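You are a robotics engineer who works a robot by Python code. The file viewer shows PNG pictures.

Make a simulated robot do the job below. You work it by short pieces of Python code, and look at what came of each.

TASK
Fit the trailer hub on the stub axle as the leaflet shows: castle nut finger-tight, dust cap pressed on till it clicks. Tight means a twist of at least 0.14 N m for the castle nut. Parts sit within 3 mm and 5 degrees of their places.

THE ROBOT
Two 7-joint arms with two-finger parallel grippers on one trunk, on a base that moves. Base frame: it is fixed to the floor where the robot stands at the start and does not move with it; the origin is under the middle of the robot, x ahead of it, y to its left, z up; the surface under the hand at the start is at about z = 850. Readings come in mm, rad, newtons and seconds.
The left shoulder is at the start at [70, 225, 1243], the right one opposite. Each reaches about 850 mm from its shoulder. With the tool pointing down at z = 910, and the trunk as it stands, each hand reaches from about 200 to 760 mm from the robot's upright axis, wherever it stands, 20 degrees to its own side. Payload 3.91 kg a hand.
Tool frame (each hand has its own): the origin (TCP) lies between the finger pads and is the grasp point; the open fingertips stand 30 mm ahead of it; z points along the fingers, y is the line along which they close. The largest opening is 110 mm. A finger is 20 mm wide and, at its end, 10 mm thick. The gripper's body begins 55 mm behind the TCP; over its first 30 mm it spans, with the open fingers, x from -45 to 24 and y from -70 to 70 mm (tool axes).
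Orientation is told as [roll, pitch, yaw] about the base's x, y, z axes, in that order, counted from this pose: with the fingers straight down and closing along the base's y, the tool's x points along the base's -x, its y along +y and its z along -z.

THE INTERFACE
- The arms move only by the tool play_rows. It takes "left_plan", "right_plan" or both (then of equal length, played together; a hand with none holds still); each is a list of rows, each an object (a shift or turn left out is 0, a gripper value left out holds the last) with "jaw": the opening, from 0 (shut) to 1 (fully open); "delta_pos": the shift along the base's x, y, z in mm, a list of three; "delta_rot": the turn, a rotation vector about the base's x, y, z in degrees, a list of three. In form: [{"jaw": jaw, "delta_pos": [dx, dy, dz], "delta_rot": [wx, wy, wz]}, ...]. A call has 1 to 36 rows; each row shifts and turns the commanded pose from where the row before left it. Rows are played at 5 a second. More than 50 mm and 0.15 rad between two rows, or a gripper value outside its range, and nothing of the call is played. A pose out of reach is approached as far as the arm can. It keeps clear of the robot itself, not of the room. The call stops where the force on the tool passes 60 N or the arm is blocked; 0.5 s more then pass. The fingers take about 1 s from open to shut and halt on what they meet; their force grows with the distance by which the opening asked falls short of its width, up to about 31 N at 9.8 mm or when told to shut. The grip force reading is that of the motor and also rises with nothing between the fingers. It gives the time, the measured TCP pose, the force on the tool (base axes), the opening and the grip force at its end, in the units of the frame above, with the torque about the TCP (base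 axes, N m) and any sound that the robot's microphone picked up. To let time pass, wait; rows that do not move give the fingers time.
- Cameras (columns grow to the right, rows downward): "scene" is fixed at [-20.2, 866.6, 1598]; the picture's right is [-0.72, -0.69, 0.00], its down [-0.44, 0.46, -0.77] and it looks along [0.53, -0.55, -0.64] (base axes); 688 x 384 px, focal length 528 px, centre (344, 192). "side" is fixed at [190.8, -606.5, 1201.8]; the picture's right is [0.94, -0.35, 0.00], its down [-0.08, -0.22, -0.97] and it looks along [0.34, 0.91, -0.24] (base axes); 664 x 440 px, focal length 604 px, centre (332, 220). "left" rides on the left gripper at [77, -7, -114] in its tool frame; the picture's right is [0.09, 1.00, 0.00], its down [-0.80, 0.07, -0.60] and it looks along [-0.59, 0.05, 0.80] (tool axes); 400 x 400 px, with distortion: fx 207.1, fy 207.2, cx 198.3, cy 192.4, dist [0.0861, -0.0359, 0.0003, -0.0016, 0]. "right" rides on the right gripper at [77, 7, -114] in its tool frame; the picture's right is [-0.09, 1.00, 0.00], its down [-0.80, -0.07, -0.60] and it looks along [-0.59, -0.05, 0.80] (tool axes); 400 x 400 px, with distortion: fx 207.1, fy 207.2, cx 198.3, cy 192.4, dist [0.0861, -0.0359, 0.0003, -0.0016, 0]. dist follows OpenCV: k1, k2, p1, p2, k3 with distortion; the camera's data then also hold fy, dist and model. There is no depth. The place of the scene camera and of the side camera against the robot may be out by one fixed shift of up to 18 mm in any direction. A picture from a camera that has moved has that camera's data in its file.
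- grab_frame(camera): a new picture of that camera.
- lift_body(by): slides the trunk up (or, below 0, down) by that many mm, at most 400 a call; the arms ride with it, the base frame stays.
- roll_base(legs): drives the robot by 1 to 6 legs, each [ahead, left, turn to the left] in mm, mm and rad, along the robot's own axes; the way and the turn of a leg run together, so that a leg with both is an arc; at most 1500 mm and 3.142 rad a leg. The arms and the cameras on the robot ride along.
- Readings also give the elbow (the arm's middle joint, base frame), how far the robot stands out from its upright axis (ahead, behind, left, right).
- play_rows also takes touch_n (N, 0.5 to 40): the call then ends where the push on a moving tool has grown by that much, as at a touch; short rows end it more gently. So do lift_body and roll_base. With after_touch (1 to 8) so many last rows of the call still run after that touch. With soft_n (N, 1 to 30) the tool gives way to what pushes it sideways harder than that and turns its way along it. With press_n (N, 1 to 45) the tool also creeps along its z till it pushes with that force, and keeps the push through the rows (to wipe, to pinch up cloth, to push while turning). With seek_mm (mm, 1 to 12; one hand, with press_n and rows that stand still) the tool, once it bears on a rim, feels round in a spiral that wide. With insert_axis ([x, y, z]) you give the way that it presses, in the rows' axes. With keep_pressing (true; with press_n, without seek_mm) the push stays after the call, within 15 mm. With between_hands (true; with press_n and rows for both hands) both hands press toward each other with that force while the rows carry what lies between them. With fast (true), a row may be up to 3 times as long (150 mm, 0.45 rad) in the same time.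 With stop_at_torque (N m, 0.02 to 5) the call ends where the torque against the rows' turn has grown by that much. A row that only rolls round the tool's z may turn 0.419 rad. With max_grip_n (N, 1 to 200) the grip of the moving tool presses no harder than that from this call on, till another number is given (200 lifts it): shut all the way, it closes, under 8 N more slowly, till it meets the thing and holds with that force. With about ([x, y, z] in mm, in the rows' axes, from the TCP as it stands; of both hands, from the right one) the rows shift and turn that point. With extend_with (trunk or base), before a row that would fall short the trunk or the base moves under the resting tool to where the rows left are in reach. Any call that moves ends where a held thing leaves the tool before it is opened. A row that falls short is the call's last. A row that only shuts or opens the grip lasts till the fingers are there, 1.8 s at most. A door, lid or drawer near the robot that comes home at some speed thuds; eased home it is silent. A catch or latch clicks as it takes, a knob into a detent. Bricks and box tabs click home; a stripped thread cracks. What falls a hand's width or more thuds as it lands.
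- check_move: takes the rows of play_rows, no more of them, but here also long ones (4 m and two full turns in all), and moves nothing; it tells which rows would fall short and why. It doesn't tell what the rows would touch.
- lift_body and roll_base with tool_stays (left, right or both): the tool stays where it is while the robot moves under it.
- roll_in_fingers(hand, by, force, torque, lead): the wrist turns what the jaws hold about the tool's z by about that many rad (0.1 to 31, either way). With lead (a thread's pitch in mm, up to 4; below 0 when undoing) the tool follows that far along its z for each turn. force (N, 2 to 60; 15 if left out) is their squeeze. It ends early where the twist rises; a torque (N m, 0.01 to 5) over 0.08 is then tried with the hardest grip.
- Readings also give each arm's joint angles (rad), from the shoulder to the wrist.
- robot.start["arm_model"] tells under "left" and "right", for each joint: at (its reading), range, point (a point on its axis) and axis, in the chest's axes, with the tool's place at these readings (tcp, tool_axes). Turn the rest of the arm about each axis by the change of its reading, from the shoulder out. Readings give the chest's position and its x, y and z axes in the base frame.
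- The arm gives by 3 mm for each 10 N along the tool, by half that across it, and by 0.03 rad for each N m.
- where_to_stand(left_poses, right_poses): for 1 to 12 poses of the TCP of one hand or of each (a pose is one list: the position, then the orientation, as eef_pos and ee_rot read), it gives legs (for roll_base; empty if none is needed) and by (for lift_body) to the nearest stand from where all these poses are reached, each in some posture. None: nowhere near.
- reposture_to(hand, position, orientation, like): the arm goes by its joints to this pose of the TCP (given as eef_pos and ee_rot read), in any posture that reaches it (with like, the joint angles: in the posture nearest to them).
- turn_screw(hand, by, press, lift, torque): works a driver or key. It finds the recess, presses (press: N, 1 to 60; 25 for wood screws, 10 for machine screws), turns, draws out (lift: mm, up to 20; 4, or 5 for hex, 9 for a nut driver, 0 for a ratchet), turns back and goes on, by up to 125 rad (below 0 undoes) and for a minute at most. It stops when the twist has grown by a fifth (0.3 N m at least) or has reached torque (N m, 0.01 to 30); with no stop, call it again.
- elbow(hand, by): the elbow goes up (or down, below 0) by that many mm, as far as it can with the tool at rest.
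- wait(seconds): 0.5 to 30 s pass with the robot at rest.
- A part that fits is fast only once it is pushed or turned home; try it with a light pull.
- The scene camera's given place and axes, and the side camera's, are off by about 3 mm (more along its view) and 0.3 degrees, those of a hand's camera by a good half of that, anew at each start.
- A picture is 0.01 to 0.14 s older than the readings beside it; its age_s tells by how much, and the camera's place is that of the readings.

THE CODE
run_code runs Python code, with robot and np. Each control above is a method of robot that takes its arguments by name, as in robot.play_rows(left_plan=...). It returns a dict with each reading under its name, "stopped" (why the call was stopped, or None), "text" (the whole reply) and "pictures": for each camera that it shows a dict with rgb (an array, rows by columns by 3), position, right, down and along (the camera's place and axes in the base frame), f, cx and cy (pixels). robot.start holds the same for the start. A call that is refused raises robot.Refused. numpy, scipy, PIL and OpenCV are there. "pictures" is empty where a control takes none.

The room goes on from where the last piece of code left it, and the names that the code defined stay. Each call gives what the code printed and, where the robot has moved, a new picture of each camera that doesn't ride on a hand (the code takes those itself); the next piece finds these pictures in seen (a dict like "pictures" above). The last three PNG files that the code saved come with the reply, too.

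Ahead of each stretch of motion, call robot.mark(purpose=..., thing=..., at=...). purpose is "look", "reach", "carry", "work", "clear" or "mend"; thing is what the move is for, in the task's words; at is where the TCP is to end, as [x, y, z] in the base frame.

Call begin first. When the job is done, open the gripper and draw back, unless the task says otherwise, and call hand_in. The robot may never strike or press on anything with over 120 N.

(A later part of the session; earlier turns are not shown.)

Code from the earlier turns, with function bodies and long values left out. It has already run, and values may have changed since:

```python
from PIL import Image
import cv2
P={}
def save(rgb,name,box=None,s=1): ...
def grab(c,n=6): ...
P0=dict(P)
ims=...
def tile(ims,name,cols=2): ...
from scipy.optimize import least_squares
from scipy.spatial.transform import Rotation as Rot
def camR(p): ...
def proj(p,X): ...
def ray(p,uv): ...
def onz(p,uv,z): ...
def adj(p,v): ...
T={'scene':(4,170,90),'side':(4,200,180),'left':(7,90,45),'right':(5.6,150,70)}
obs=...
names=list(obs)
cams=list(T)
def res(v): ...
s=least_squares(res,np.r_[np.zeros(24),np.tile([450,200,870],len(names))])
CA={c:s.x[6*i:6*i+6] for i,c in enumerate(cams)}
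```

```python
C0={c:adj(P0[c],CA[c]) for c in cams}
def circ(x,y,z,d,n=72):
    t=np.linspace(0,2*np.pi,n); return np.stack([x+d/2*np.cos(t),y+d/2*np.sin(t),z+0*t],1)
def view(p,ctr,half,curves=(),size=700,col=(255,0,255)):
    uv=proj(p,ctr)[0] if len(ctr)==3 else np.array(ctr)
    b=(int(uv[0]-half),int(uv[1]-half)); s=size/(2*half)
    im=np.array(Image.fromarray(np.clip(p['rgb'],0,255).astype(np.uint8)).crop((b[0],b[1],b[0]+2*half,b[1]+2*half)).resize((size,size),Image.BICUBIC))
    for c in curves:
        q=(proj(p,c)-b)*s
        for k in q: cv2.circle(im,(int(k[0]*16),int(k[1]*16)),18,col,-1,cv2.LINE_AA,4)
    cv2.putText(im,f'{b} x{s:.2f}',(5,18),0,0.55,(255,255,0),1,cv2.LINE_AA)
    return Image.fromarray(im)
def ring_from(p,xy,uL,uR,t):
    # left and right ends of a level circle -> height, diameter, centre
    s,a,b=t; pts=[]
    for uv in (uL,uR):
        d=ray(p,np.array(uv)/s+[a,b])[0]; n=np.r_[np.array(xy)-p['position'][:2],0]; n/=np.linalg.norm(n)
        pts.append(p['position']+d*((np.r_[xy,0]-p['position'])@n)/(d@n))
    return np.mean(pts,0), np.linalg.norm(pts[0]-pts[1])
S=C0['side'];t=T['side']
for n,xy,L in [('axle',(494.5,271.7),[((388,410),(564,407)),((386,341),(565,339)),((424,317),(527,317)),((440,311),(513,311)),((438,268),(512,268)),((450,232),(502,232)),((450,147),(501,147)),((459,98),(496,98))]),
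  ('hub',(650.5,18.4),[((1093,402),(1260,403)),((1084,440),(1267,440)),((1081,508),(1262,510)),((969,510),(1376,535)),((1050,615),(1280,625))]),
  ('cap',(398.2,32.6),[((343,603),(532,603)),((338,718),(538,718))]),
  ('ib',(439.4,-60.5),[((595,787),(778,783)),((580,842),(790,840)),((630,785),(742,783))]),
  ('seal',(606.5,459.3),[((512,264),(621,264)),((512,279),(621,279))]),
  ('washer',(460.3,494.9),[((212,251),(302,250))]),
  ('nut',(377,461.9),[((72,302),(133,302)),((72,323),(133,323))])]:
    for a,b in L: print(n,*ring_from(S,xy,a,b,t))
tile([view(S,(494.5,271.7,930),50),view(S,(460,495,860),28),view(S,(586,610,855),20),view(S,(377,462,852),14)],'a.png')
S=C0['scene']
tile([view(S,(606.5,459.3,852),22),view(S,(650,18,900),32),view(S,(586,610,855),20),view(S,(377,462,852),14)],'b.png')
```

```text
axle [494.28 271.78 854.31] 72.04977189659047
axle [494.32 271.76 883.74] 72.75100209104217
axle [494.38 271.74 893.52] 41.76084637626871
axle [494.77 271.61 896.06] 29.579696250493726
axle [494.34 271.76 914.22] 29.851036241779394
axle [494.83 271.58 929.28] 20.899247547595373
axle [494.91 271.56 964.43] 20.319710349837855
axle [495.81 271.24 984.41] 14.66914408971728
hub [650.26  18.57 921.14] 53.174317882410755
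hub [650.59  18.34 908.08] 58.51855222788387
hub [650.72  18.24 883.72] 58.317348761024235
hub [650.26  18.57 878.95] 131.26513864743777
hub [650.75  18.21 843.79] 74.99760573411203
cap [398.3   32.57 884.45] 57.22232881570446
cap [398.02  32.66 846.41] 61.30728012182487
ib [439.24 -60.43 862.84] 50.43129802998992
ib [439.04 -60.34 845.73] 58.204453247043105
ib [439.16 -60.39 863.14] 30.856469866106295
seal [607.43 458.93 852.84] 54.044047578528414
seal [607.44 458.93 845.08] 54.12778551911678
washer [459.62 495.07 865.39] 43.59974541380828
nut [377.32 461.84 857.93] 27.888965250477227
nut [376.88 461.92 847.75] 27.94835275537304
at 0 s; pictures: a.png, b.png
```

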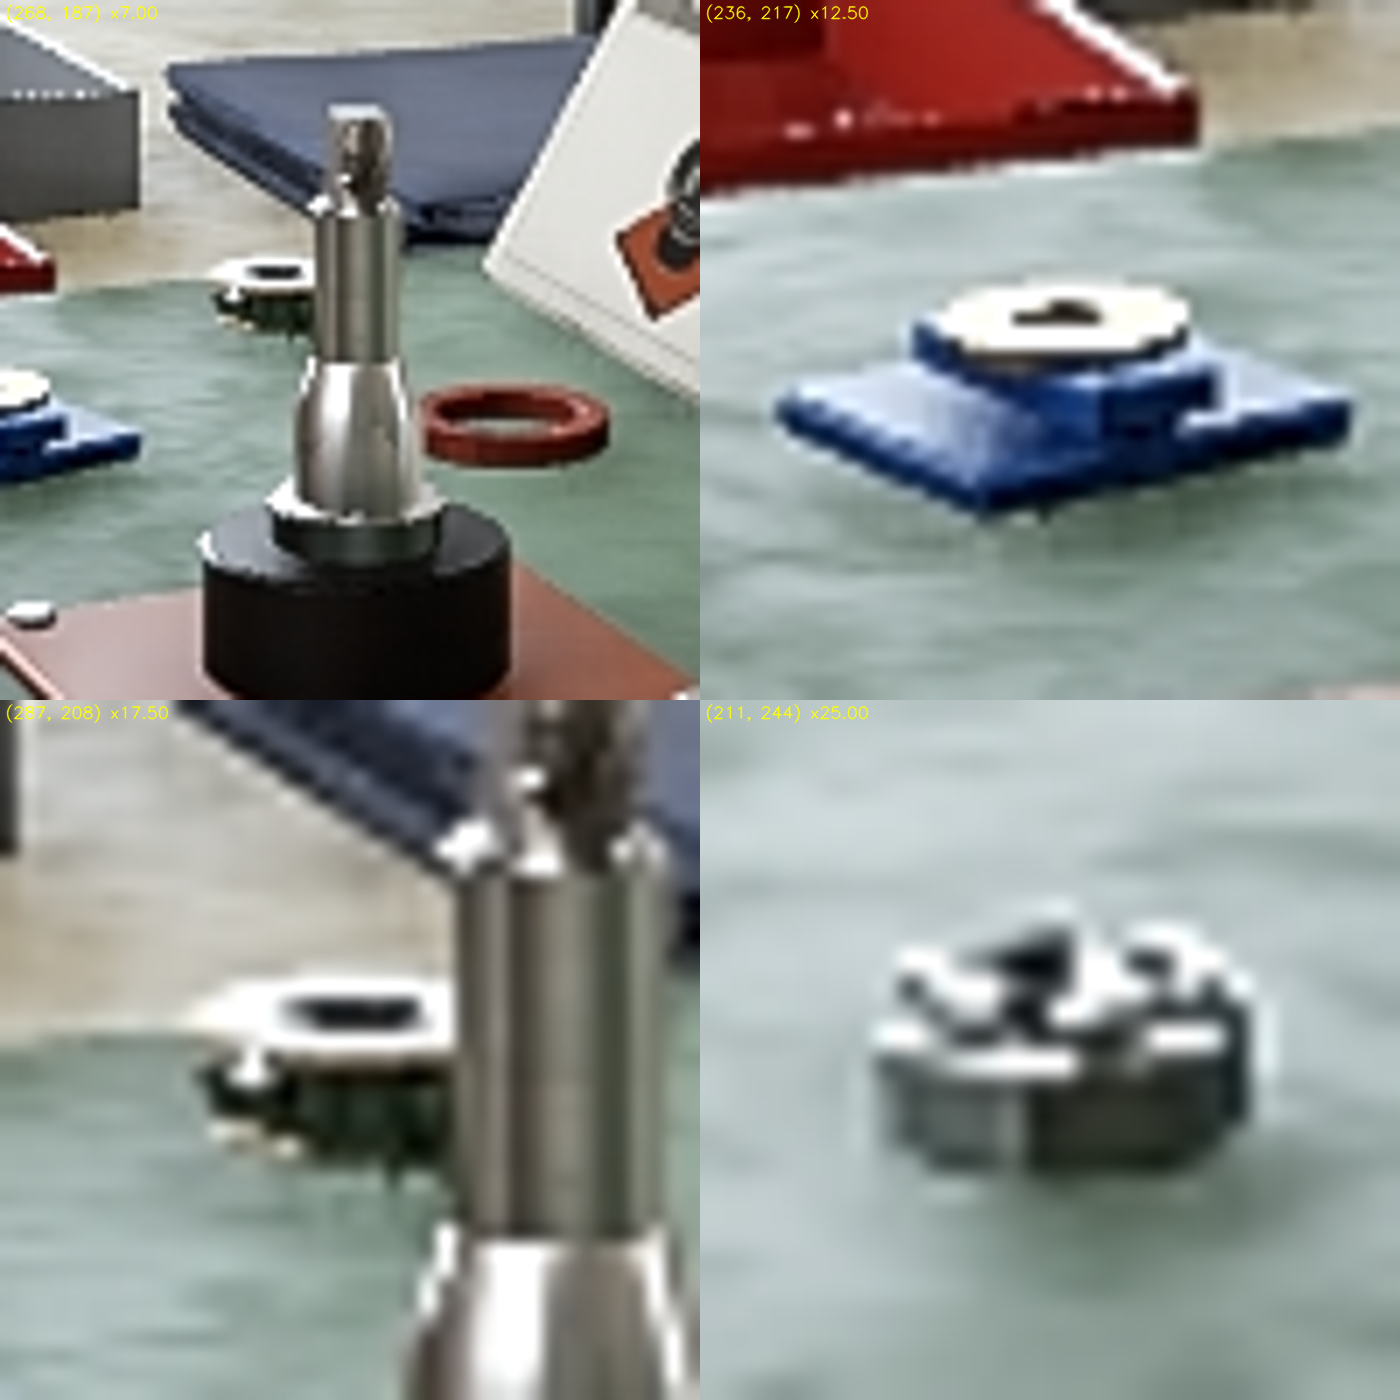

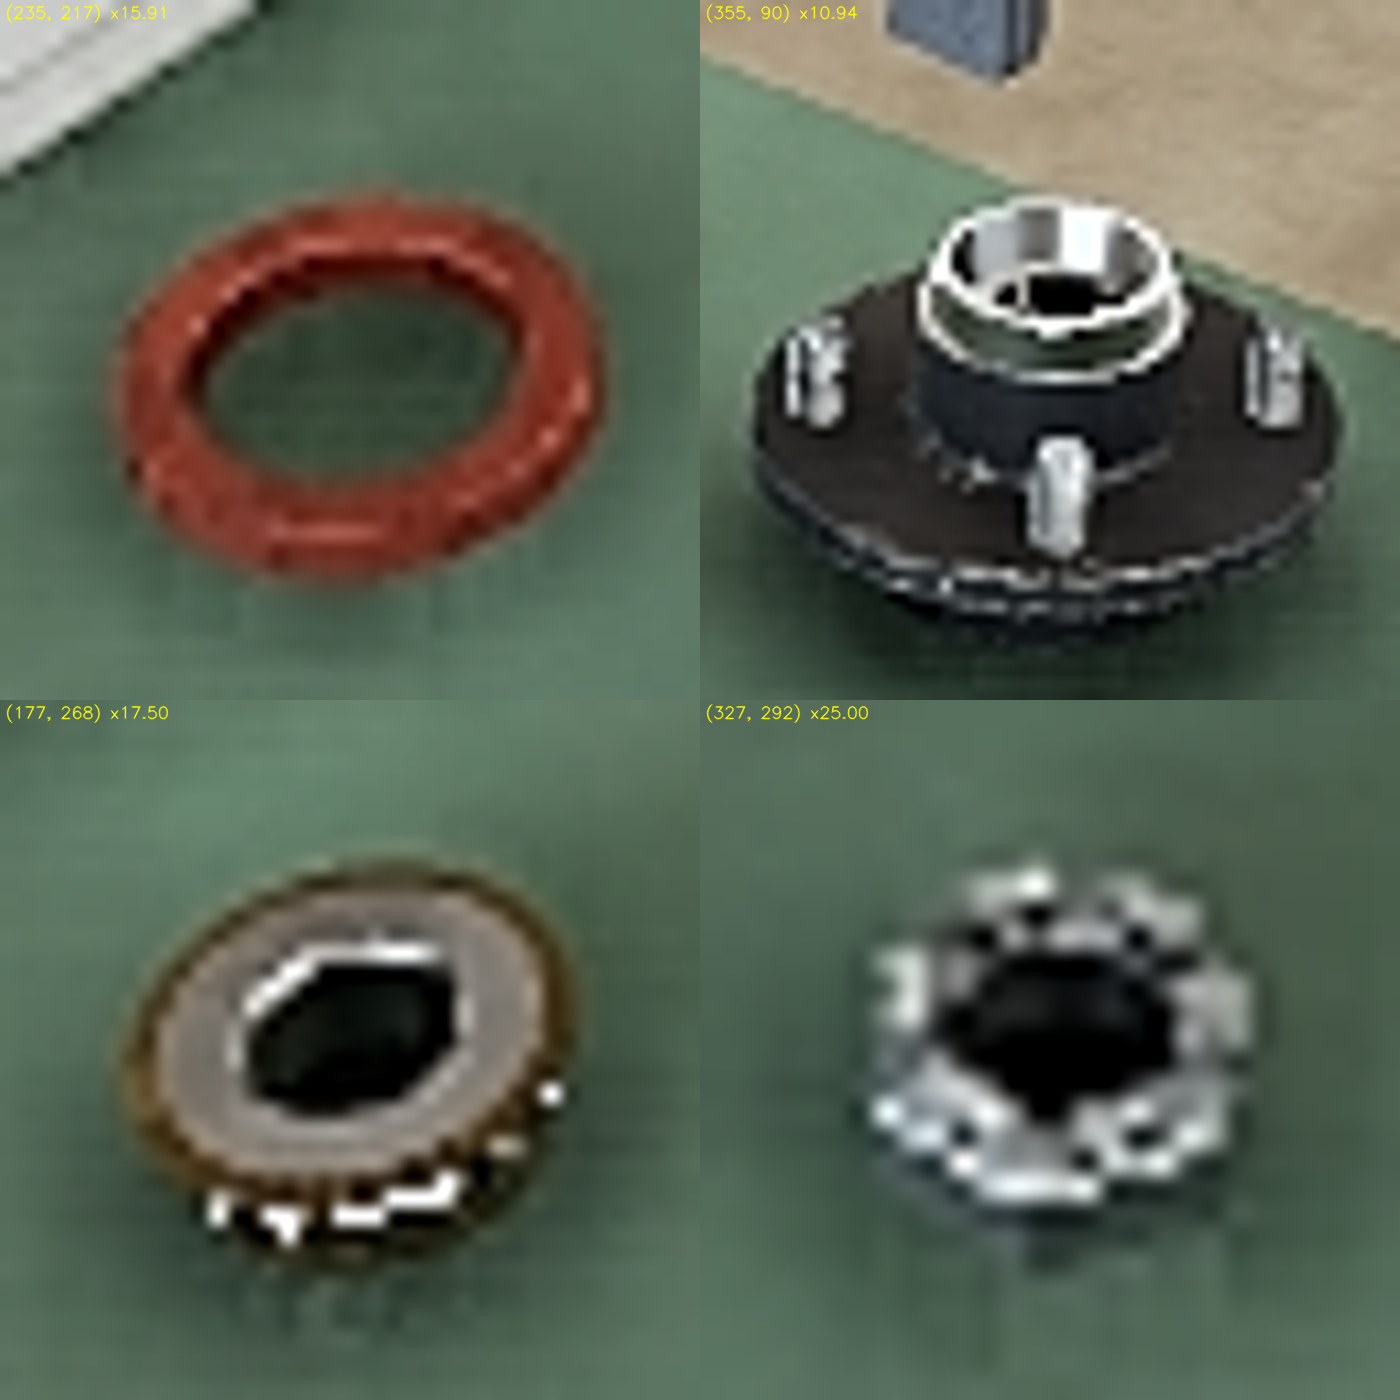

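```python
def tri(lst):
    A=np.zeros((3,3));b=np.zeros(3)
    for p,uv in lst:
        d=ray(p,uv)[0];M=np.eye(3)-np.outer(d,d);A+=M;b+=M@p['position']
    return np.linalg.solve(A,b)
for a,b in [((25,412),(413,73)),((890,48),(1167,153)),((1138,628),(648,1138)),((422,1103),(42,785))]:
    print(tri([(C0['scene'],np.array(a)/4.5+[70,30]),(C0['side'],np.array(b)/6+[330,95])]))
R0=np.diag([-1.,1,-1])
def toolR(rpy): return Rot.from_euler('xyz',rpy).as_matrix()@R0
st=robot.start
def fingers(st,h):
    R=toolR(st[h+'_ee_rot']);p=np.array(st[h+'_eef_pos']);o=st[h+'_opening']/2;out=[]
    for sg in (-1,1):
        cs=[(-10,o,0),(-10,o,30),(10,o,30),(10,o,0),(10,o,30),(10,o+10,30),(-10,o+10,30),(-10,o,30)]
        for a,b in zip(cs[:-1],cs[1:]):
            out.append((np.linspace(a,b,12)*[1,sg,1])@R.T+p)
    return out
tile([view(C0['side'],st['right_eef_pos'],40,fingers(st,'right')),view(C0['scene'],st['left_eef_pos'],55,fingers(st,'left')),view(C0['left'],(198,170),110,fingers(st,'left')),view(C0['right'],(198,170),110,fingers(st,'right'))],'a.png')
```

```text
[ 817.41  637.83 1110.9 ]
[ 832.26  212.22 1111.13]
[679.96 208.7  846.97]
[664.1  632.55 847.17]
at 0 s; pictures: a.png
```

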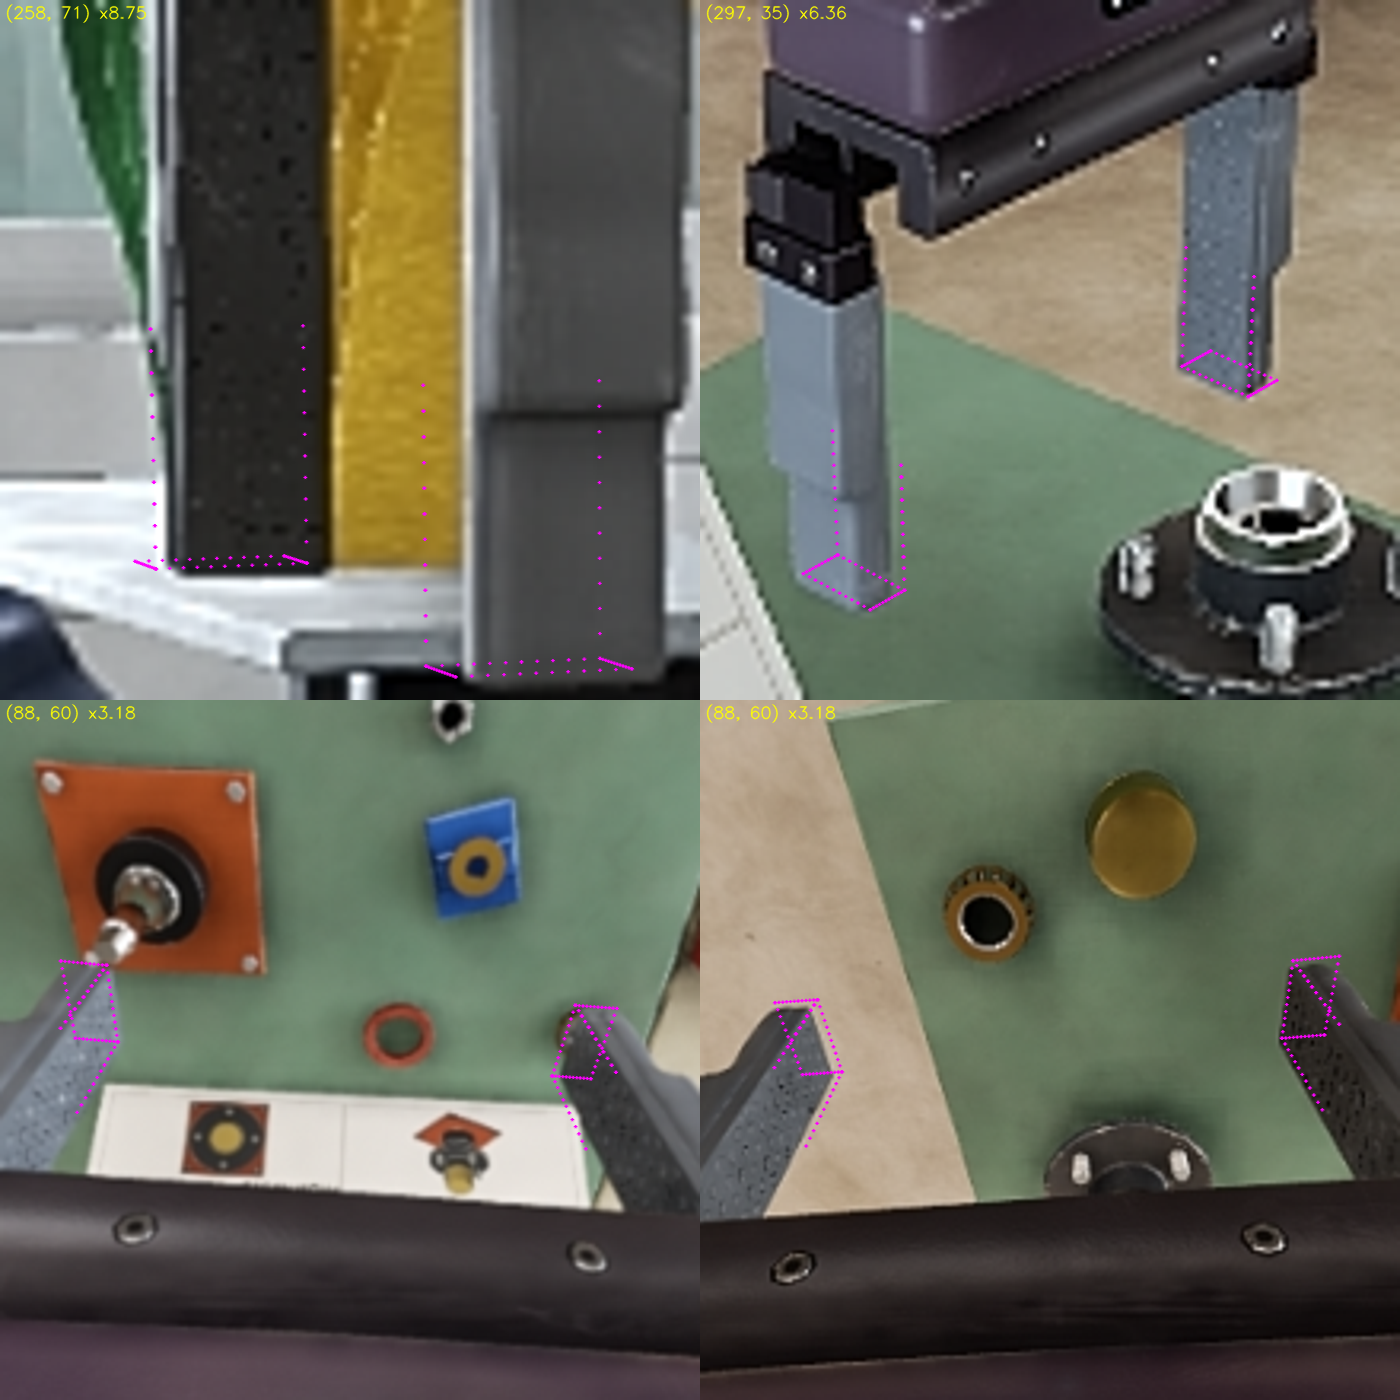

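```python
from scipy.spatial.transform import Slerp
ST={'r':robot.start}
def pose(h):
    r=ST['r']; return np.array(r[h+'_eef_pos'],float),toolR(r[h+'_ee_rot'])
def RY(yaw,pitch=0,roll=0): return toolR(np.radians([roll,pitch,yaw]))
def path_rows(p0,Rs,wps,R1=None,j0=None,j1=None,vmax=44,wmax=8.0,acc=16,rot_span=(0,1),jaw_span=(0,1),blend=40,nmin=1):
    # smooth path through waypoints with rounded corners
    pts=[np.array(p0,float)]+[np.array(w,float) for w in wps]; poly=[pts[0]]
    for i in range(1,len(pts)-1):
        a,b,c=pts[i-1:i+2]; la=np.linalg.norm(b-a); lc=np.linalg.norm(c-b)
        bl=blend[i-1] if hasattr(blend,'__len__') else blend
        A=b+(a-b)/la*min(bl,la*(1 if i==1 else .5)); B=b+(c-b)/lc*min(bl,lc*(1 if i==len(pts)-2 else .5))
        for t in np.linspace(0,1,12): poly.append((1-t)**2*A+2*t*(1-t)*b+t*t*B)
    poly.append(pts[-1]); poly=np.array(poly)
    s=np.r_[0,np.cumsum(np.linalg.norm(np.diff(poly,axis=0),axis=1)+1e-9)]; L=s[-1]
    u=np.linspace(0,1,801); Pp=np.stack([np.interp(u*L,s,poly[:,k]) for k in range(3)],1)
    def frac(sp): return np.clip((u-sp[0])/(sp[1]-sp[0]),0,1)
    fr=frac(rot_span)
    if R1 is None: Rf=lambda f: Rs
    elif callable(R1): Rf=R1
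    else:
        rv=Rot.from_matrix(R1@Rs.T).as_rotvec(); Rf=lambda f: Rot.from_rotvec(rv*f).as_matrix()@Rs
    RR=Rot.from_matrix(np.array([Rf(f) for f in fr]))
    dang=np.degrees((RR[1:]*RR[:-1].inv()).magnitude())
    c=np.r_[0,np.cumsum(np.maximum(L/800/vmax,dang/wmax))]; Ctot=c[-1]
    a=min(1,acc/vmax); n=max(nmin,int(np.ceil(Ctot)))
    while True:
        k=np.arange(n); w=np.minimum(1,np.minimum((k+1)*a,(n-k-.4)*a))
        if w.sum()>=Ctot: break
        n+=1
    uu=np.interp(np.r_[0,np.cumsum(w)]/w.sum()*Ctot,c,u); rows=[]; pp=pts[0]; Rp=Rs
    for x in uu[1:]:
        p=np.array([np.interp(x,u,Pp[:,k]) for k in range(3)]); R=Rf(np.interp(x,u,fr))
        row={'delta_pos':(p-pp).tolist(),'delta_rot':np.degrees(Rot.from_matrix(R@Rp.T).as_rotvec()).tolist()}
        if j1 is not None and x>=jaw_span[0]: row['jaw']=float(j1/110)
        rows.append(row); pp,Rp=p,R
    return rows
def ypr_fn(Rs,yaw,pitch,yaw0=None):
    e=np.degrees(Rot.from_matrix(Rs@R0).as_euler('xyz'))
    if yaw0 is not None: e[2]+=360*round((yaw0-e[2])/360)
    return lambda f: RY(e[2]+(yaw-e[2])*f,e[1]+(pitch-e[1])*f,e[0]*(1-f))
def long_rows(p,R,seq,yaw0=0):
    rows=[]
    for q,yaw,pit in seq:
        f=ypr_fn(R,yaw,pit,yaw0); n=1+int(abs(yaw-yaw0)//50); q=np.array(q,float); p0=p
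        for i in range(1,n+1):
            R1=f(i/n); p1=p0+(q-p0)*i/n
            rows.append({'delta_pos':(p1-p).tolist(),'delta_rot':np.degrees(Rot.from_matrix(R1@R.T).as_rotvec()).tolist()}); p,R=p1,R1
        yaw0=yaw
    return rows
def tcp_for(G,R,g): return np.array(G,float)-R@np.array(g,float)
AX=np.array([494.6,271.7]); corner=(-10,0,30)
for yaw in (70,90,-90,-120,-150,-180):
    R=RY(yaw,33); seq=[(tcp_for(G,R,corner),yaw,33) for G in [(606.5,459.3,920),(606.5,459.3,846),(606,459,950),(*AX,1010),(*AX,884),(*AX,1010)]]
    print('L',yaw,robot.check_move(left_plan=long_rows(*pose('left'),seq))['text'])
for yaw in (0,-30,-60,-90,-120,-150):
    R=RY(yaw,33); seq=[(tcp_for(G,R,corner),yaw,33) for G in [(439,-60,920),(439,-60,848),(439,-60,950),(*AX,1010),(*AX,895),(*AX,1010)]]
    print('R',yaw,robot.check_move(right_plan=long_rows(*pose('right'),seq))['text'])
```

```text
L 70 left hand would fall short: row 2, 3, 4, 5, 6, 7 (row 2: joint 2, 5 at its end (1 is at the shoulder); short by 171.0 mm and 0.663 rad; another posture of the arm reaches the last pose; with extend_with the robot looks for a place from which the rows are in reach)
L 90 left hand would fall short: row 2, 3, 4, 5, 6, 7 (row 2: joint 1, 2, 7 at its end (1 is at the shoulder); short by 85.0 mm and 0.401 rad; another posture of the arm reaches the last pose; with extend_with the robot looks for a place from which the rows are in reach)
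L -90 left hand would fall short: row 2, 3, 4, 5, 6, 7 (row 2: joint 2, 5 at its end (1 is at the shoulder); short by 153.0 mm and 0.75 rad; another posture of the arm reaches the last pose; with extend_with the robot looks for a place from which the rows are in reach)
L -120 left hand would fall short: row 4, 5, 6, 7, 8 (row 4: joint 1, 2 at its end (1 is at the shoulder); short by 48.0 mm and 0.0 rad; another posture of the arm reaches the last pose; with extend_with the robot looks for a place from which the rows are in reach)
L -150 every row is in reach
L -180 every row is in reach
R 0 right hand would fall short: row 1, 2, 3, 4, 5, 6 (row 1: joint 3, 7 at its end (1 is at the shoulder); short by 64.0 mm and 0.175 rad; no clear posture reaches the last pose from here; it does with the base 141.0 mm ahead and 141.0 to the left; with extend_with the robot looks for a place from which the rows are in reach)
R -30 right hand would fall short: row 4, 5, 6 (row 4: the arm would meet the robot's body; short by 104.0 mm and 0.0 rad; no clear posture reaches the last pose from here; it does with the base 71.0 mm ahead and 71.0 to the left; it does with the tool turned by [0.384, -0.227, -0.279] rad about the base axes; with extend_with the robot looks for a place from which the rows are in reach)
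R -60 right hand would fall short: row 5, 6, 7 (row 5: the arm would meet the robot's body; short by 23.0 mm and 0.0 rad; no clear posture reaches the last pose from here; it does with the base 100.0 mm ahead and 0.0 to the left; it does with the tool turned by [0.244, -0.035, -0.105] rad about the base axes; with extend_with the robot looks for a place from which the rows are in reach)
R -90 every row is in reach
R -120 every row is in reach
R -150 right hand would fall short: row 7, 8, 9 (row 7: the arm would meet the robot's body; short by 20.0 mm and 0.0 rad; no clear posture reaches the last pose from here; it does with the base 71.0 mm ahead and 71.0 to the left; it does with the tool turned by [0.192, 0.105, 0.14] rad about the base axes; with extend_with the robot looks for a place from which the rows are in reach)
at 0 s; pictures: scene, side
```

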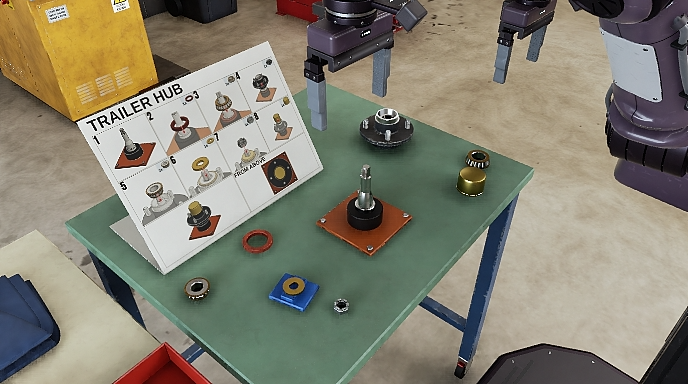

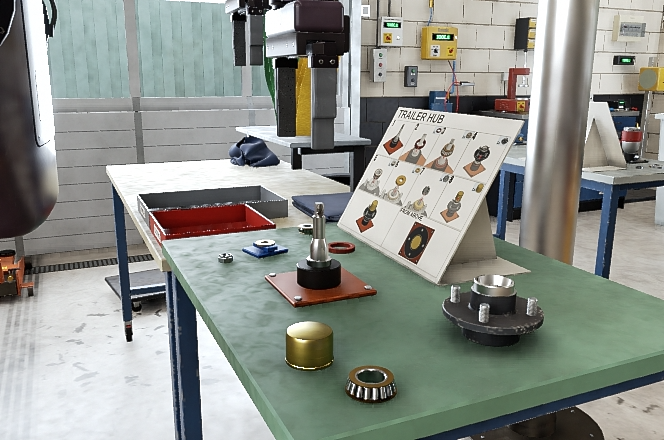

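```python
def chk(h,seq,yaw0=0):
    return robot.check_move(**{h+'_plan':long_rows(*pose(h),seq,yaw0)})['text']
yaw=-100;R=RY(yaw,33)
s1=[(tcp_for(G,R,corner),yaw,33) for G in [(439,-60,920),(439,-60,848),(439,-60,950),(*AX,1010),(*AX,895),(*AX,1010)]]
for y1,y2 in ((-90,-90),(-90,-135),(-90,-100),(-180,-180),(-180,-135)):
    seq=s1+[((650,18,1000),y1,0),((650,18,920),y1,0),((650,18,1050),y1,0),((*AX,1090),y2,0),((*AX,955),y2,0),((*AX,1050),y2,0),((398,33,1000),-90,0),((398,33,890),-90,0),((*AX,1060),y2,0),((*AX,990),y2,0)]
    print('R',y1,y2,chk('right',seq))
for yaw in (-165,-180):
    R=RY(yaw,33); s1=[(tcp_for(G,R,corner),yaw,33) for G in [(606.5,459.3,920),(606.5,459.3,846),(606,459,950),(*AX,1010),(*AX,884),(*AX,1010)]]
    for yo in (-150,-180,-110):
        seq=s1+[((586,610,950),yo,0),((586,610,885),yo,0),((*AX,1050),yo,0),((*AX,990),yo,0),((*AX,1050),yo,0),((460,495,950),-75,0),((460,495,890),-75,0),((460,495,950),-75,0),((*AX,1040),-245,0),((*AX,990),-245,0),((377,462,940),-180,0),((377,462,877),-180,0),((*AX,1030),-120,0),((*AX,1000),-120,0)]
        print('L',yaw,yo,chk('left',seq))
```

```text
R -90 -90 right hand would fall short: row 9, 10, 11, 12, 13, 14, 15, 17, 18 (row 9: the arm would meet the robot's body; short by 47.0 mm and 0.087 rad; no clear posture reaches the last pose from here; it does with the base 141.0 mm ahead and 141.0 to the left; it does with the tool turned by [0.524, 0.0, 0.0] rad about the base axes; with extend_with the robot looks for a place from which the rows are in reach)
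R -90 -135 right hand would fall short: row 9, 10, 11, 12, 13, 14, 15, 17, 18 (row 9: the arm would meet the robot's body; short by 47.0 mm and 0.087 rad; no clear posture reaches the last pose from here; it does with the base 141.0 mm ahead and 141.0 to the left; it does with the tool turned by [0.524, 0.0, 0.0] rad about the base axes; with extend_with the robot looks for a place from which the rows are in reach)
R -90 -100 right hand would fall short: row 9, 10, 11, 12, 13, 14, 15, 17, 18 (row 9: the arm would meet the robot's body; short by 47.0 mm and 0.087 rad; no clear posture reaches the last pose from here; it does with the base 141.0 mm ahead and 141.0 to the left; it does with the tool turned by [0.524, -0.087, 0.0] rad about the base axes; with extend_with the robot looks for a place from which the rows are in reach)
R -180 -180 right hand would fall short: row 10, 11, 12, 13, 14, 15, 16, 20, 21 (row 10: the arm would meet the robot's body; short by 58.0 mm and 0.297 rad; no clear posture reaches the last pose from here; it does with the base 141.0 mm ahead and 141.0 to the left; it does with the tool turned by [0.524, 0.0, 0.0] rad about the base axes; with extend_with the robot looks for a place from which the rows are in reach)
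R -180 -135 right hand would fall short: row 10, 11, 12, 13, 14, 15, 16, 18, 19 (row 10: the arm would meet the robot's body; short by 58.0 mm and 0.297 rad; no clear posture reaches the last pose from here; it does with the base 141.0 mm ahead and 141.0 to the left; it does with the tool turned by [0.524, 0.0, 0.0] rad about the base axes; with extend_with the robot looks for a place from which the rows are in reach)
L -165 -150 left hand would fall short: row 10, 11, 12 (row 10: joint 1 at its end (1 is at the shoulder); short by 39.0 mm and 0.07 rad; another posture of the arm reaches the last pose; with extend_with the robot looks for a place from which the rows are in reach)
L -165 -180 left hand would fall short: row 10, 11, 12 (row 10: joint 1 at its end (1 is at the shoulder); short by 39.0 mm and 0.07 rad; another posture of the arm reaches the last pose; with extend_with the robot looks for a place from which the rows are in reach)
L -165 -110 left hand would fall short: row 11, 12, 13 (row 11: joint 1, 2 at its end (1 is at the shoulder); short by 40.0 mm and 0.122 rad; another posture of the arm reaches the last pose; with extend_with the robot looks for a place from which the rows are in reach)
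L -180 -150 left hand would fall short: row 10, 11, 12 (row 10: joint 1 at its end (1 is at the shoulder); short by 39.0 mm and 0.087 rad; another posture of the arm reaches the last pose; with extend_with the robot looks for a place from which the rows are in reach)
L -180 -180 left hand would fall short: row 10, 11, 12 (row 10: joint 1 at its end (1 is at the shoulder); short by 39.0 mm and 0.07 rad; another posture of the arm reaches the last pose; with extend_with the robot looks for a place from which the rows are in reach)
L -180 -110 left hand would fall short: row 11, 12, 13 (row 11: joint 1, 2 at its end (1 is at the shoulder); short by 36.0 mm and 0.14 rad; another posture of the arm reaches the last pose; with extend_with the robot looks for a place from which the rows are in reach)
at 0 s; pictures: scene, side
```

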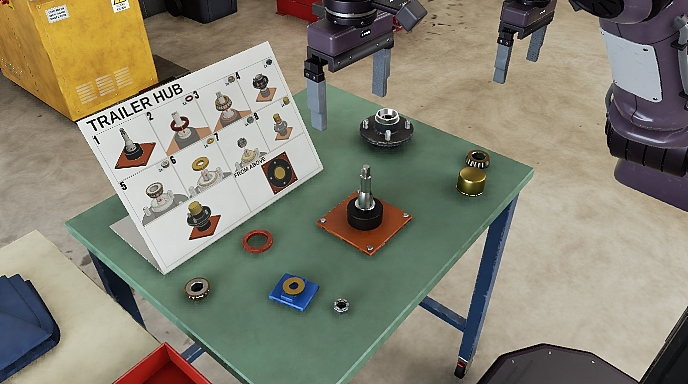

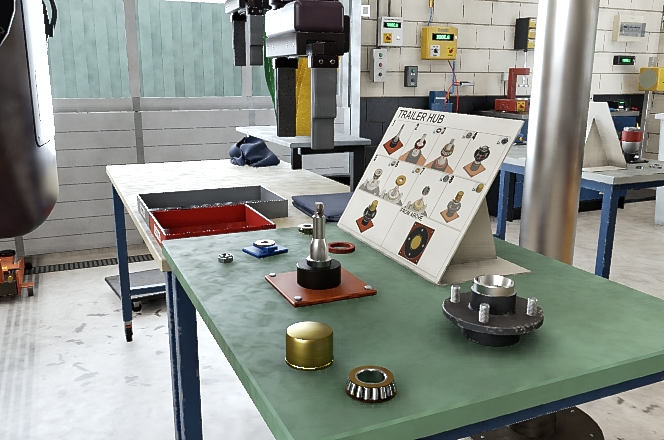

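```python
def sh(seq,o): return [(np.array(q,float)-o,a,b) for q,a,b in seq]
def short(t): return t[:150]
for o in [(0,200,0),(0,250,0),(0,200,100),(0,250,100),(0,250,180)]:
    o=np.array(o); print(o)
    for yaw,y1,y2 in ((-120,-90,-90),(-150,-180,-135)):
        R=RY(yaw,33)
        s1=[(tcp_for(G,R,corner),yaw,33) for G in [(439,-60,920),(439,-60,848),(439,-60,950),(*AX,1010),(*AX,895),(*AX,1010)]]
        seq=s1+[((650,18,1000),y1,0),((650,18,920),y1,0),((650,18,1050),y1,0),((*AX,1090),y2,0),((*AX,955),y2,0),((*AX,1050),y2,0),((398,33,1000),y2,0),((398,33,890),y2,0),((*AX,1060),y2,0),((*AX,990),y2,0)]
        print('  R',yaw,short(chk('right',sh(seq,o))))
    for yaw in (-180,-210):
        R=RY(yaw,33); s1=[(tcp_for(G,R,corner),-180,33) for G in [(606.5,459.3,920),(606.5,459.3,846),(606,459,950)]]+[(tcp_for(G,R,corner),yaw,33) for G in [(*AX,1010),(*AX,884),(*AX,1010)]]
        yo=-180
        seq=s1+[((586,610,950),yo,0),((586,610,885),yo,0),((*AX,1050),yo,0),((*AX,990),yo,0),((*AX,1050),yo,0),((460,495,950),-75,0),((460,495,890),-75,0),((460,495,950),-75,0),((*AX,1040),-245,0),((*AX,990),-245,0),((377,462,940),-180,0),((377,462,877),-180,0),((*AX,1030),-120,0),((*AX,1000),-120,0)]
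        print('  L',yaw,short(chk('left',sh(seq,o))))
print(tri([(C0['scene'],(541,345)),(C0['right'],(545/2.5,42/2.5))]),onz(C0['scene'],[(460,376)],0),onz(C0['left'],[(858/2.5,22/2.5)],845))
```

```text
[  0 200   0]
  R -120 every row is in reach
  R -150 every row is in reach
  L -180 left hand would fall short: row 5, 7, 8, 9, 11, 12, 13, 14, 15, 22, 23, 24, 25, 29, 30 (row 5: joint 1, 2 at its end (1 is at the shoulder); short by 
  L -210 left hand would fall short: row 5, 8, 11, 12, 13, 14, 15, 22, 23, 24, 25, 29, 30 (row 5: joint 1, 2 at its end (1 is at the shoulder); short by 5.0 mm
[  0 250   0]
  R -120 every row is in reach
  R -150 every row is in reach
  L -180 left hand would fall short: row 5, 6, 7, 8, 9, 10, 11, 12, 13, 14, 15, 16, 21, 22, 23, 24, 25, 28, 29, 30 (row 5: joint 1, 2 at its end (1 is at the s
  L -210 left hand would fall short: row 5, 6, 7, 8, 9, 11, 12, 13, 14, 15, 16, 21, 22, 23, 24, 25, 28, 29, 30 (row 5: joint 1, 2 at its end (1 is at the shoul
[  0 200 100]
  R -120 every row is in reach
  R -150 every row is in reach
  L -180 left hand would fall short: row 4, 5, 6, 7, 8, 9, 10, 11, 12, 13, 14, 15, 16, 18, 19, 21, 22, 23, 24, 25, 26, 27, 28, 29, 30 (row 4: joint 1, 2 at its
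  L -210 left hand would fall short: row 4, 5, 6, 8, 9, 10, 11, 12, 13, 14, 15, 16, 18, 19, 21, 22, 23, 24, 25, 26, 27, 28, 29, 30 (row 4: joint 1, 2 at its en
[  0 250 100]
  R -120 every row is in reach
  R -150 every row is in reach
  L -180 left hand would fall short: row 3, 4, 5, 6, 7, 8, 9, 10, 11, 12, 13, 14, 15, 16, 17, 18, 19, 20, 21, 22, 23, 24, 25, 26, 27, 28, 29, 30 (row 3: joint 
  L -210 left hand would fall short: row 3, 4, 5, 6, 7, 8, 9, 10, 11, 12, 13, 14, 15, 16, 17, 18, 19, 20, 21, 22, 23, 24, 25, 26, 27, 28, 29, 30 (row 3: joint 
[  0 250 180]
  R -120 right hand would fall short: row 10 (row 10: joint 3 at its end (1 is at the shoulder); short by 41.0 mm and 0.0 rad; another posture of the arm reach
  R -150 right hand would fall short: row 11, 12 (row 11: joint 3 at its end (1 is at the shoulder); short by 50.0 mm and 0.0 rad; another posture of the arm r
  L -180 left hand would fall short: row 3, 4, 5, 6, 7, 8, 9, 10, 11, 12, 13, 14, 15, 16, 17, 18, 19, 20, 21, 22, 23, 24, 25, 26, 27, 28, 29, 30 (row 3: joint 
  L -210 left hand would fall short: row 3, 4, 5, 6, 7, 8, 9, 10, 11, 12, 13, 14, 15, 16, 17, 18, 19, 20, 21, 22, 23, 24, 25, 26, 27, 28, 29, 30 (row 3: joint 
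[207.58  34.16 498.05] [[359.43 -77.47   0.  ]] [[279.95 646.08 845.  ]]
at 0 s; pictures: scene, side
```

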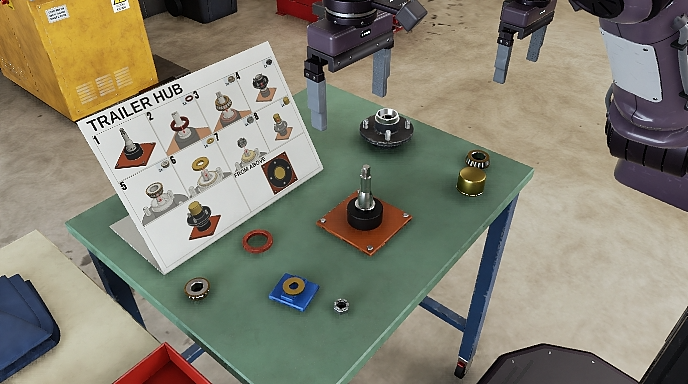

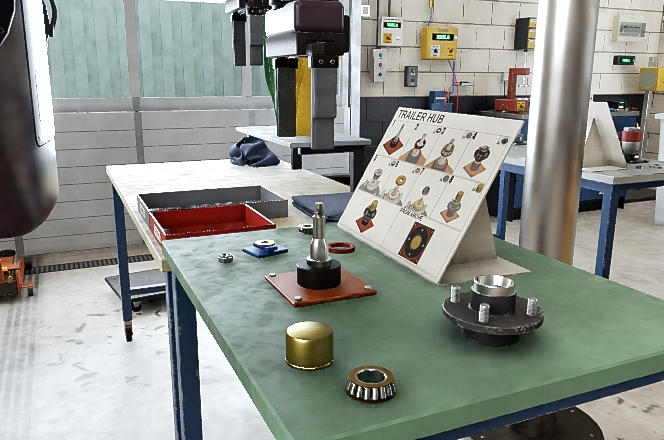

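```python
AM=robot.start['arm_model']
def fk(h,q,pts=False):
    m=AM[h]; R=np.eye(3); t=np.zeros(3); out=[]
    for i in range(7):
        a=np.array(m['axis'][i]); a=a/np.linalg.norm(a); p=np.array(m['point'][i]); out.append(R@p+t)
        Ri=Rot.from_rotvec(a*(q[i]-m['at'][i])).as_matrix(); t=t+R@(p-Ri@p); R=R@Ri
    if pts: return np.array(out)
    return R@np.array(m['tcp'])+t, R@np.array(m['tool_axes']).T
def ik(h,p,R,q0,chest,w=0.5):
    rg=np.array(AM[h]['range']); mid=rg.mean(1); hw=(rg[:,1]-rg[:,0])/2
    def f(q):
        a,b=fk(h,q); return np.r_[a-(p-chest),300*Rot.from_matrix(b@R.T).as_rotvec(),w*4*((q-mid)/hw)**3]
    s=least_squares(f,np.clip(q0,rg[:,0]+.01,rg[:,1]-.01),bounds=rg.T,max_nfev=80)
    return s.x,np.linalg.norm(s.fun[:6]),np.min(hw-np.abs(s.x-mid))
rng=np.random.default_rng(0)
chest=np.array([4.8,230,1243.5])
for nm,p,R in [('seal',tcp_for((606,459,920),RY(-180,33),corner),RY(-180,33)),('axle tilt',tcp_for((*AX,1010),RY(-200,33),corner),RY(-200,33)),('axle',np.r_[AX,1040],RY(-180,0))]:
    sols=[]
    for k in range(14):
        rg=np.array(AM['left']['range']); q,e,m=ik('left',p,R,rng.uniform(*rg.T),chest)
        if e<1.5 and not any(np.abs(q-s_).max()<.3 for s_ in sols): sols.append(q); print(nm,q,round(m,2),fk('left',q,True)[3]+chest)
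```

```text
seal [ 0.36  0.08  0.14  1.71 -1.03 -1.45 -2.24] 0.44 [194.75 479.19 971.42]
seal [ 0.34 -0.07 -0.1   1.73  0.93 -1.46  2.3 ] 0.33 [190.66 430.49 969.31]
seal [-1.12  2.46  0.69  1.76 -0.64 -0.25 -0.57] 0.03 [ 294.18  631.84 1337.14]
seal [ 1.39  0.91 -1.56  1.71 -1.01 -0.51 -0.92] 0.46 [ 267.    678.6  1210.28]
axle tilt [ 0.47  0.23 -0.79  2.11  0.92 -1.87  2.78] 0.14 [218.47 506.95 987.78]
axle tilt [ 0.18 -0.18 -0.3   2.14 -0.38 -1.81 -2.85] 0.15 [141.75 393.26 958.16]
axle tilt [ 1.95  0.57 -1.9   2.09 -1.08 -0.3  -0.43] 0.39 [ 317.09  598.37 1337.54]
axle [ 2.13  0.21 -2.13  1.62 -1.11  0.53 -0.2 ] 0.35 [ 327.78  498.87 1393.61]
at 0 s; pictures: none, as the robot has not moved
```

```python
def mir(seq): return [(np.array(q)*[1,-1,1],-360-a,b) for q,a,b in seq]
for o in [(0,200,0),(0,250,0)]:
    o=np.array(o)
    for yaw in (-180,-200):
        R=RY(yaw,33); s1=[(tcp_for(G,R,corner),yaw,33) for G in [(606.5,459.3,920),(606.5,459.3,846),(606,459,950),(*AX,1010),(*AX,884),(*AX,1010)]]
        yo=-180
        seq=s1+[((586,610,950),yo,0),((586,610,885),yo,0),((*AX,1050),yo,0),((*AX,990),yo,0),((*AX,1050),yo,0),((460,495,950),-75,0),((460,495,890),-75,0),((460,495,950),-75,0),((*AX,1040),-245,0),((*AX,990),-245,0),((377,462,940),-180,0),((377,462,877),-180,0),((*AX,1030),-60,0),((*AX,1000),-60,0),((*AX,1000),-320,0)]
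        print(o,'  L',yaw,short(chk('right',mir(sh(seq,o)))))
```

```text
Traceback (most recent call last):
  File "code11", line 9, in <module>
    print(o,'  L',yaw,short(chk('right',mir(sh(seq,o)))))
                            ~~~^^^^^^^^^^^^^^^^^^^^^^^^
  File "code8", line 3, in chk
    return robot.check_move(**{h+'_plan':long_rows(*pose(h),seq,yaw0)})['text']
           ~~~~~~~~~~~~~~~~^^^^^^^^^^^^^^^^^^^^^^^^^^^^^^^^^^^^^^^^^^^^
Refused: the rows must be a list of 1 to 36 entries
at 0 s; pictures: none, as the robot has not moved
```

```python
for o in [(0,200,0),(0,250,0)]:
    o=np.array(o)
    for yaw in (-180,-200):
        R=RY(yaw,33); s1=[(tcp_for(G,R,corner),yaw,33) for G in [(606.5,459.3,920),(606.5,459.3,846),(606,459,950),(*AX,1010),(*AX,884),(*AX,1010)]]
        yo=-180
        seq=s1+[((586,610,950),yo,0),((586,610,885),yo,0),((*AX,1050),yo,0),((*AX,990),yo,0),((*AX,1050),yo,0),((460,495,950),-75,0),((460,495,890),-75,0),((460,495,950),-75,0),((*AX,1040),-245,0),((*AX,990),-245,0)]
        print(o,'  L',yaw,short(chk('right',mir(sh(seq,o)))))
    seq=[((377,462,940),-180,0),((377,462,877),-180,0),((*AX,1030),-60,0),((*AX,1000),-60,0),((*AX,1000),-320,0)]
    print(o,'  nut',short(chk('right',mir(sh(seq,o)))))
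```

```text
[  0 200   0]   L -180 every row is in reach
[  0 200   0]   L -200 every row is in reach
[  0 200   0]   nut every row is in reach
[  0 250   0]   L -180 every row is in reach
[  0 250   0]   L -200 every row is in reach
[  0 250   0]   nut every row is in reach
at 0 s; pictures: scene, side
```

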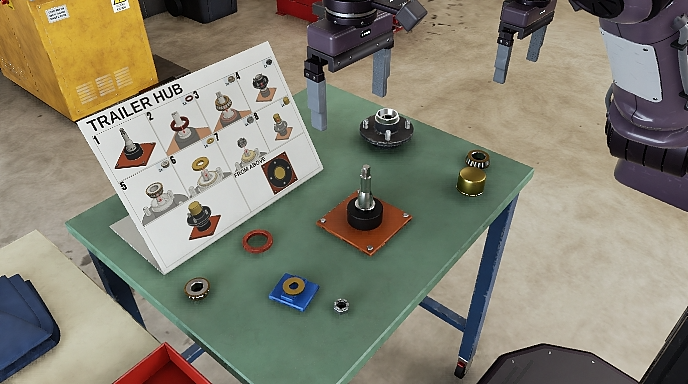

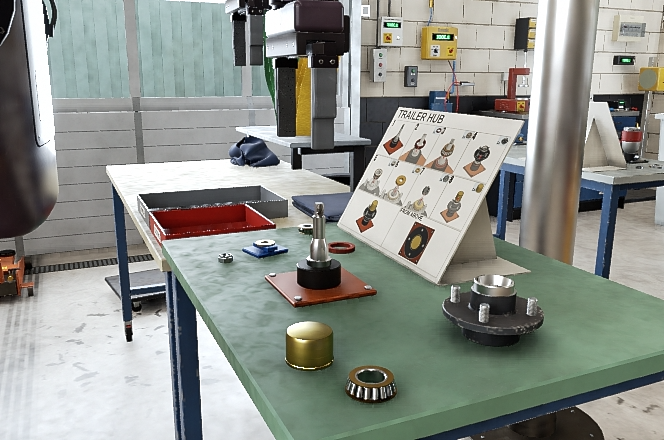

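```python
def upd(r,h=None):
    ST['r']=r
    print('t',r.get('time'),'stopped:',r['stopped'])
    for k in ([h] if h else ['left','right']):
        print(k,r[k+'_eef_pos'],np.degrees(r[k+'_ee_rot']),'F',r[k+'_force'],'T',r[k+'_torque'],'open',r[k+'_opening'],'gf',r[k+'_grip_force'],'q',r[k+'_joint angles'])
    known=('time','left_','right_','trunk','robot x','stands','chest')
    for l in r['text'].split('\n'):
        if not l.startswith(known): print('  >',l)
    return r
SH={}
def shot(name,cs=('scene','side','left','right'),n=5):
    SH[name]={'st':ST['r'],**{c:grab(c,n) for c in cs}}; return SH[name]
SH['start']={'st':robot.start,**P0}
robot.mark(purpose='reach',thing='seal',at=[414,620,1229])
r=upd(robot.roll_base(legs=[[0,220,0]])); print(r['text'])
s=shot('rolled')
save(s['left']['rgb'],'l.png',(0,0,400,240),3.5); save(s['right']['rgb'],'r.png',(0,0,400,240),3.5)
for nm in SH:
  for h in ('left','right'):
    st=SH[nm]['st'];R=toolR(st[h+'_ee_rot']);print(h,R.T@(SH[nm][h]['position']-st[h+'_eef_pos']),(camR(SH[nm][h])@R).ravel()*100)
```

```text
t 2.5 stopped: None
left [414.2, 621.2, 1229.4] [-0.23  0.11 -0.11] F [1.0, -0.1, -0.3] T [-0.01, -0.04, -0.03] open 110.2 gf 0.0 q [-0.093, 2.447, 0.236, 1.735, -1.464, 0.871, 1.939]
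right [375.7, 207.4, 1149.6] [-0.11  0.17 -0.11] F [-0.2, 0.3, -0.1] T [0.0, 0.0, -0.01] open 109.9 gf 0.1 q [2.485, 0.279, -1.944, 1.976, -1.115, 0.764, -3.004]
time: 2.5
left_eef_pos: [414.2, 621.2, 1229.4]
left_ee_rot: [-0.004, 0.002, -0.002]
left_force: [1.0, -0.1, -0.3]
left_torque: [-0.01, -0.04, -0.03]
left_opening: 110.2
left_grip_force: 0.0
left_joint angles: [-0.093, 2.447, 0.236, 1.735, -1.464, 0.871, 1.939]
left_elbow: [110.6, 634.8, 1473.3]
right_eef_pos: [375.7, 207.4, 1149.6]
right_ee_rot: [-0.002, 0.003, -0.002]
right_force: [-0.2, 0.3, -0.1]
right_torque: [0.0, 0.0, -0.01]
right_opening: 109.9
right_grip_force: 0.1
right_joint angles: [2.485, 0.279, -1.944, 1.976, -1.115, 0.764, -3.004]
right_elbow: [255.5, -68.1, 1468.4]
trunk travel left (down, up): [-738.0, 202.0]
robot x, y, heading: [-0.4, 220.3, -0.007]
stands out: [462.0, 265.0, 493.0, 352.0]
chest position: [3.9, 223.0, 1243.3]
chest axes: [[1.0, -0.0017, -0.0033], [0.0017, 1.0, -0.0022], [0.0033, 0.0022, 1.0]]
left [  77.13   -4.73 -113.84] [  8.85  99.61  -0.11 -80.12   7.06 -59.42 -59.18   5.35  80.43]
right [  75.54    5.69 -113.08] [ -8.76  99.62  -0.04 -79.91  -7.05 -59.7  -59.47  -5.2   80.22]
left [  75.92   -6.31 -114.52] [  8.98  99.6   -0.07 -80.05   7.18 -59.5  -59.25   5.4   80.37]
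right [  76.85    7.12 -112.28] [ -8.64  99.63   0.09 -79.99  -6.88 -59.62 -59.39  -5.22  80.28]
at 2 s; pictures: scene, side, l.png, r.png
```

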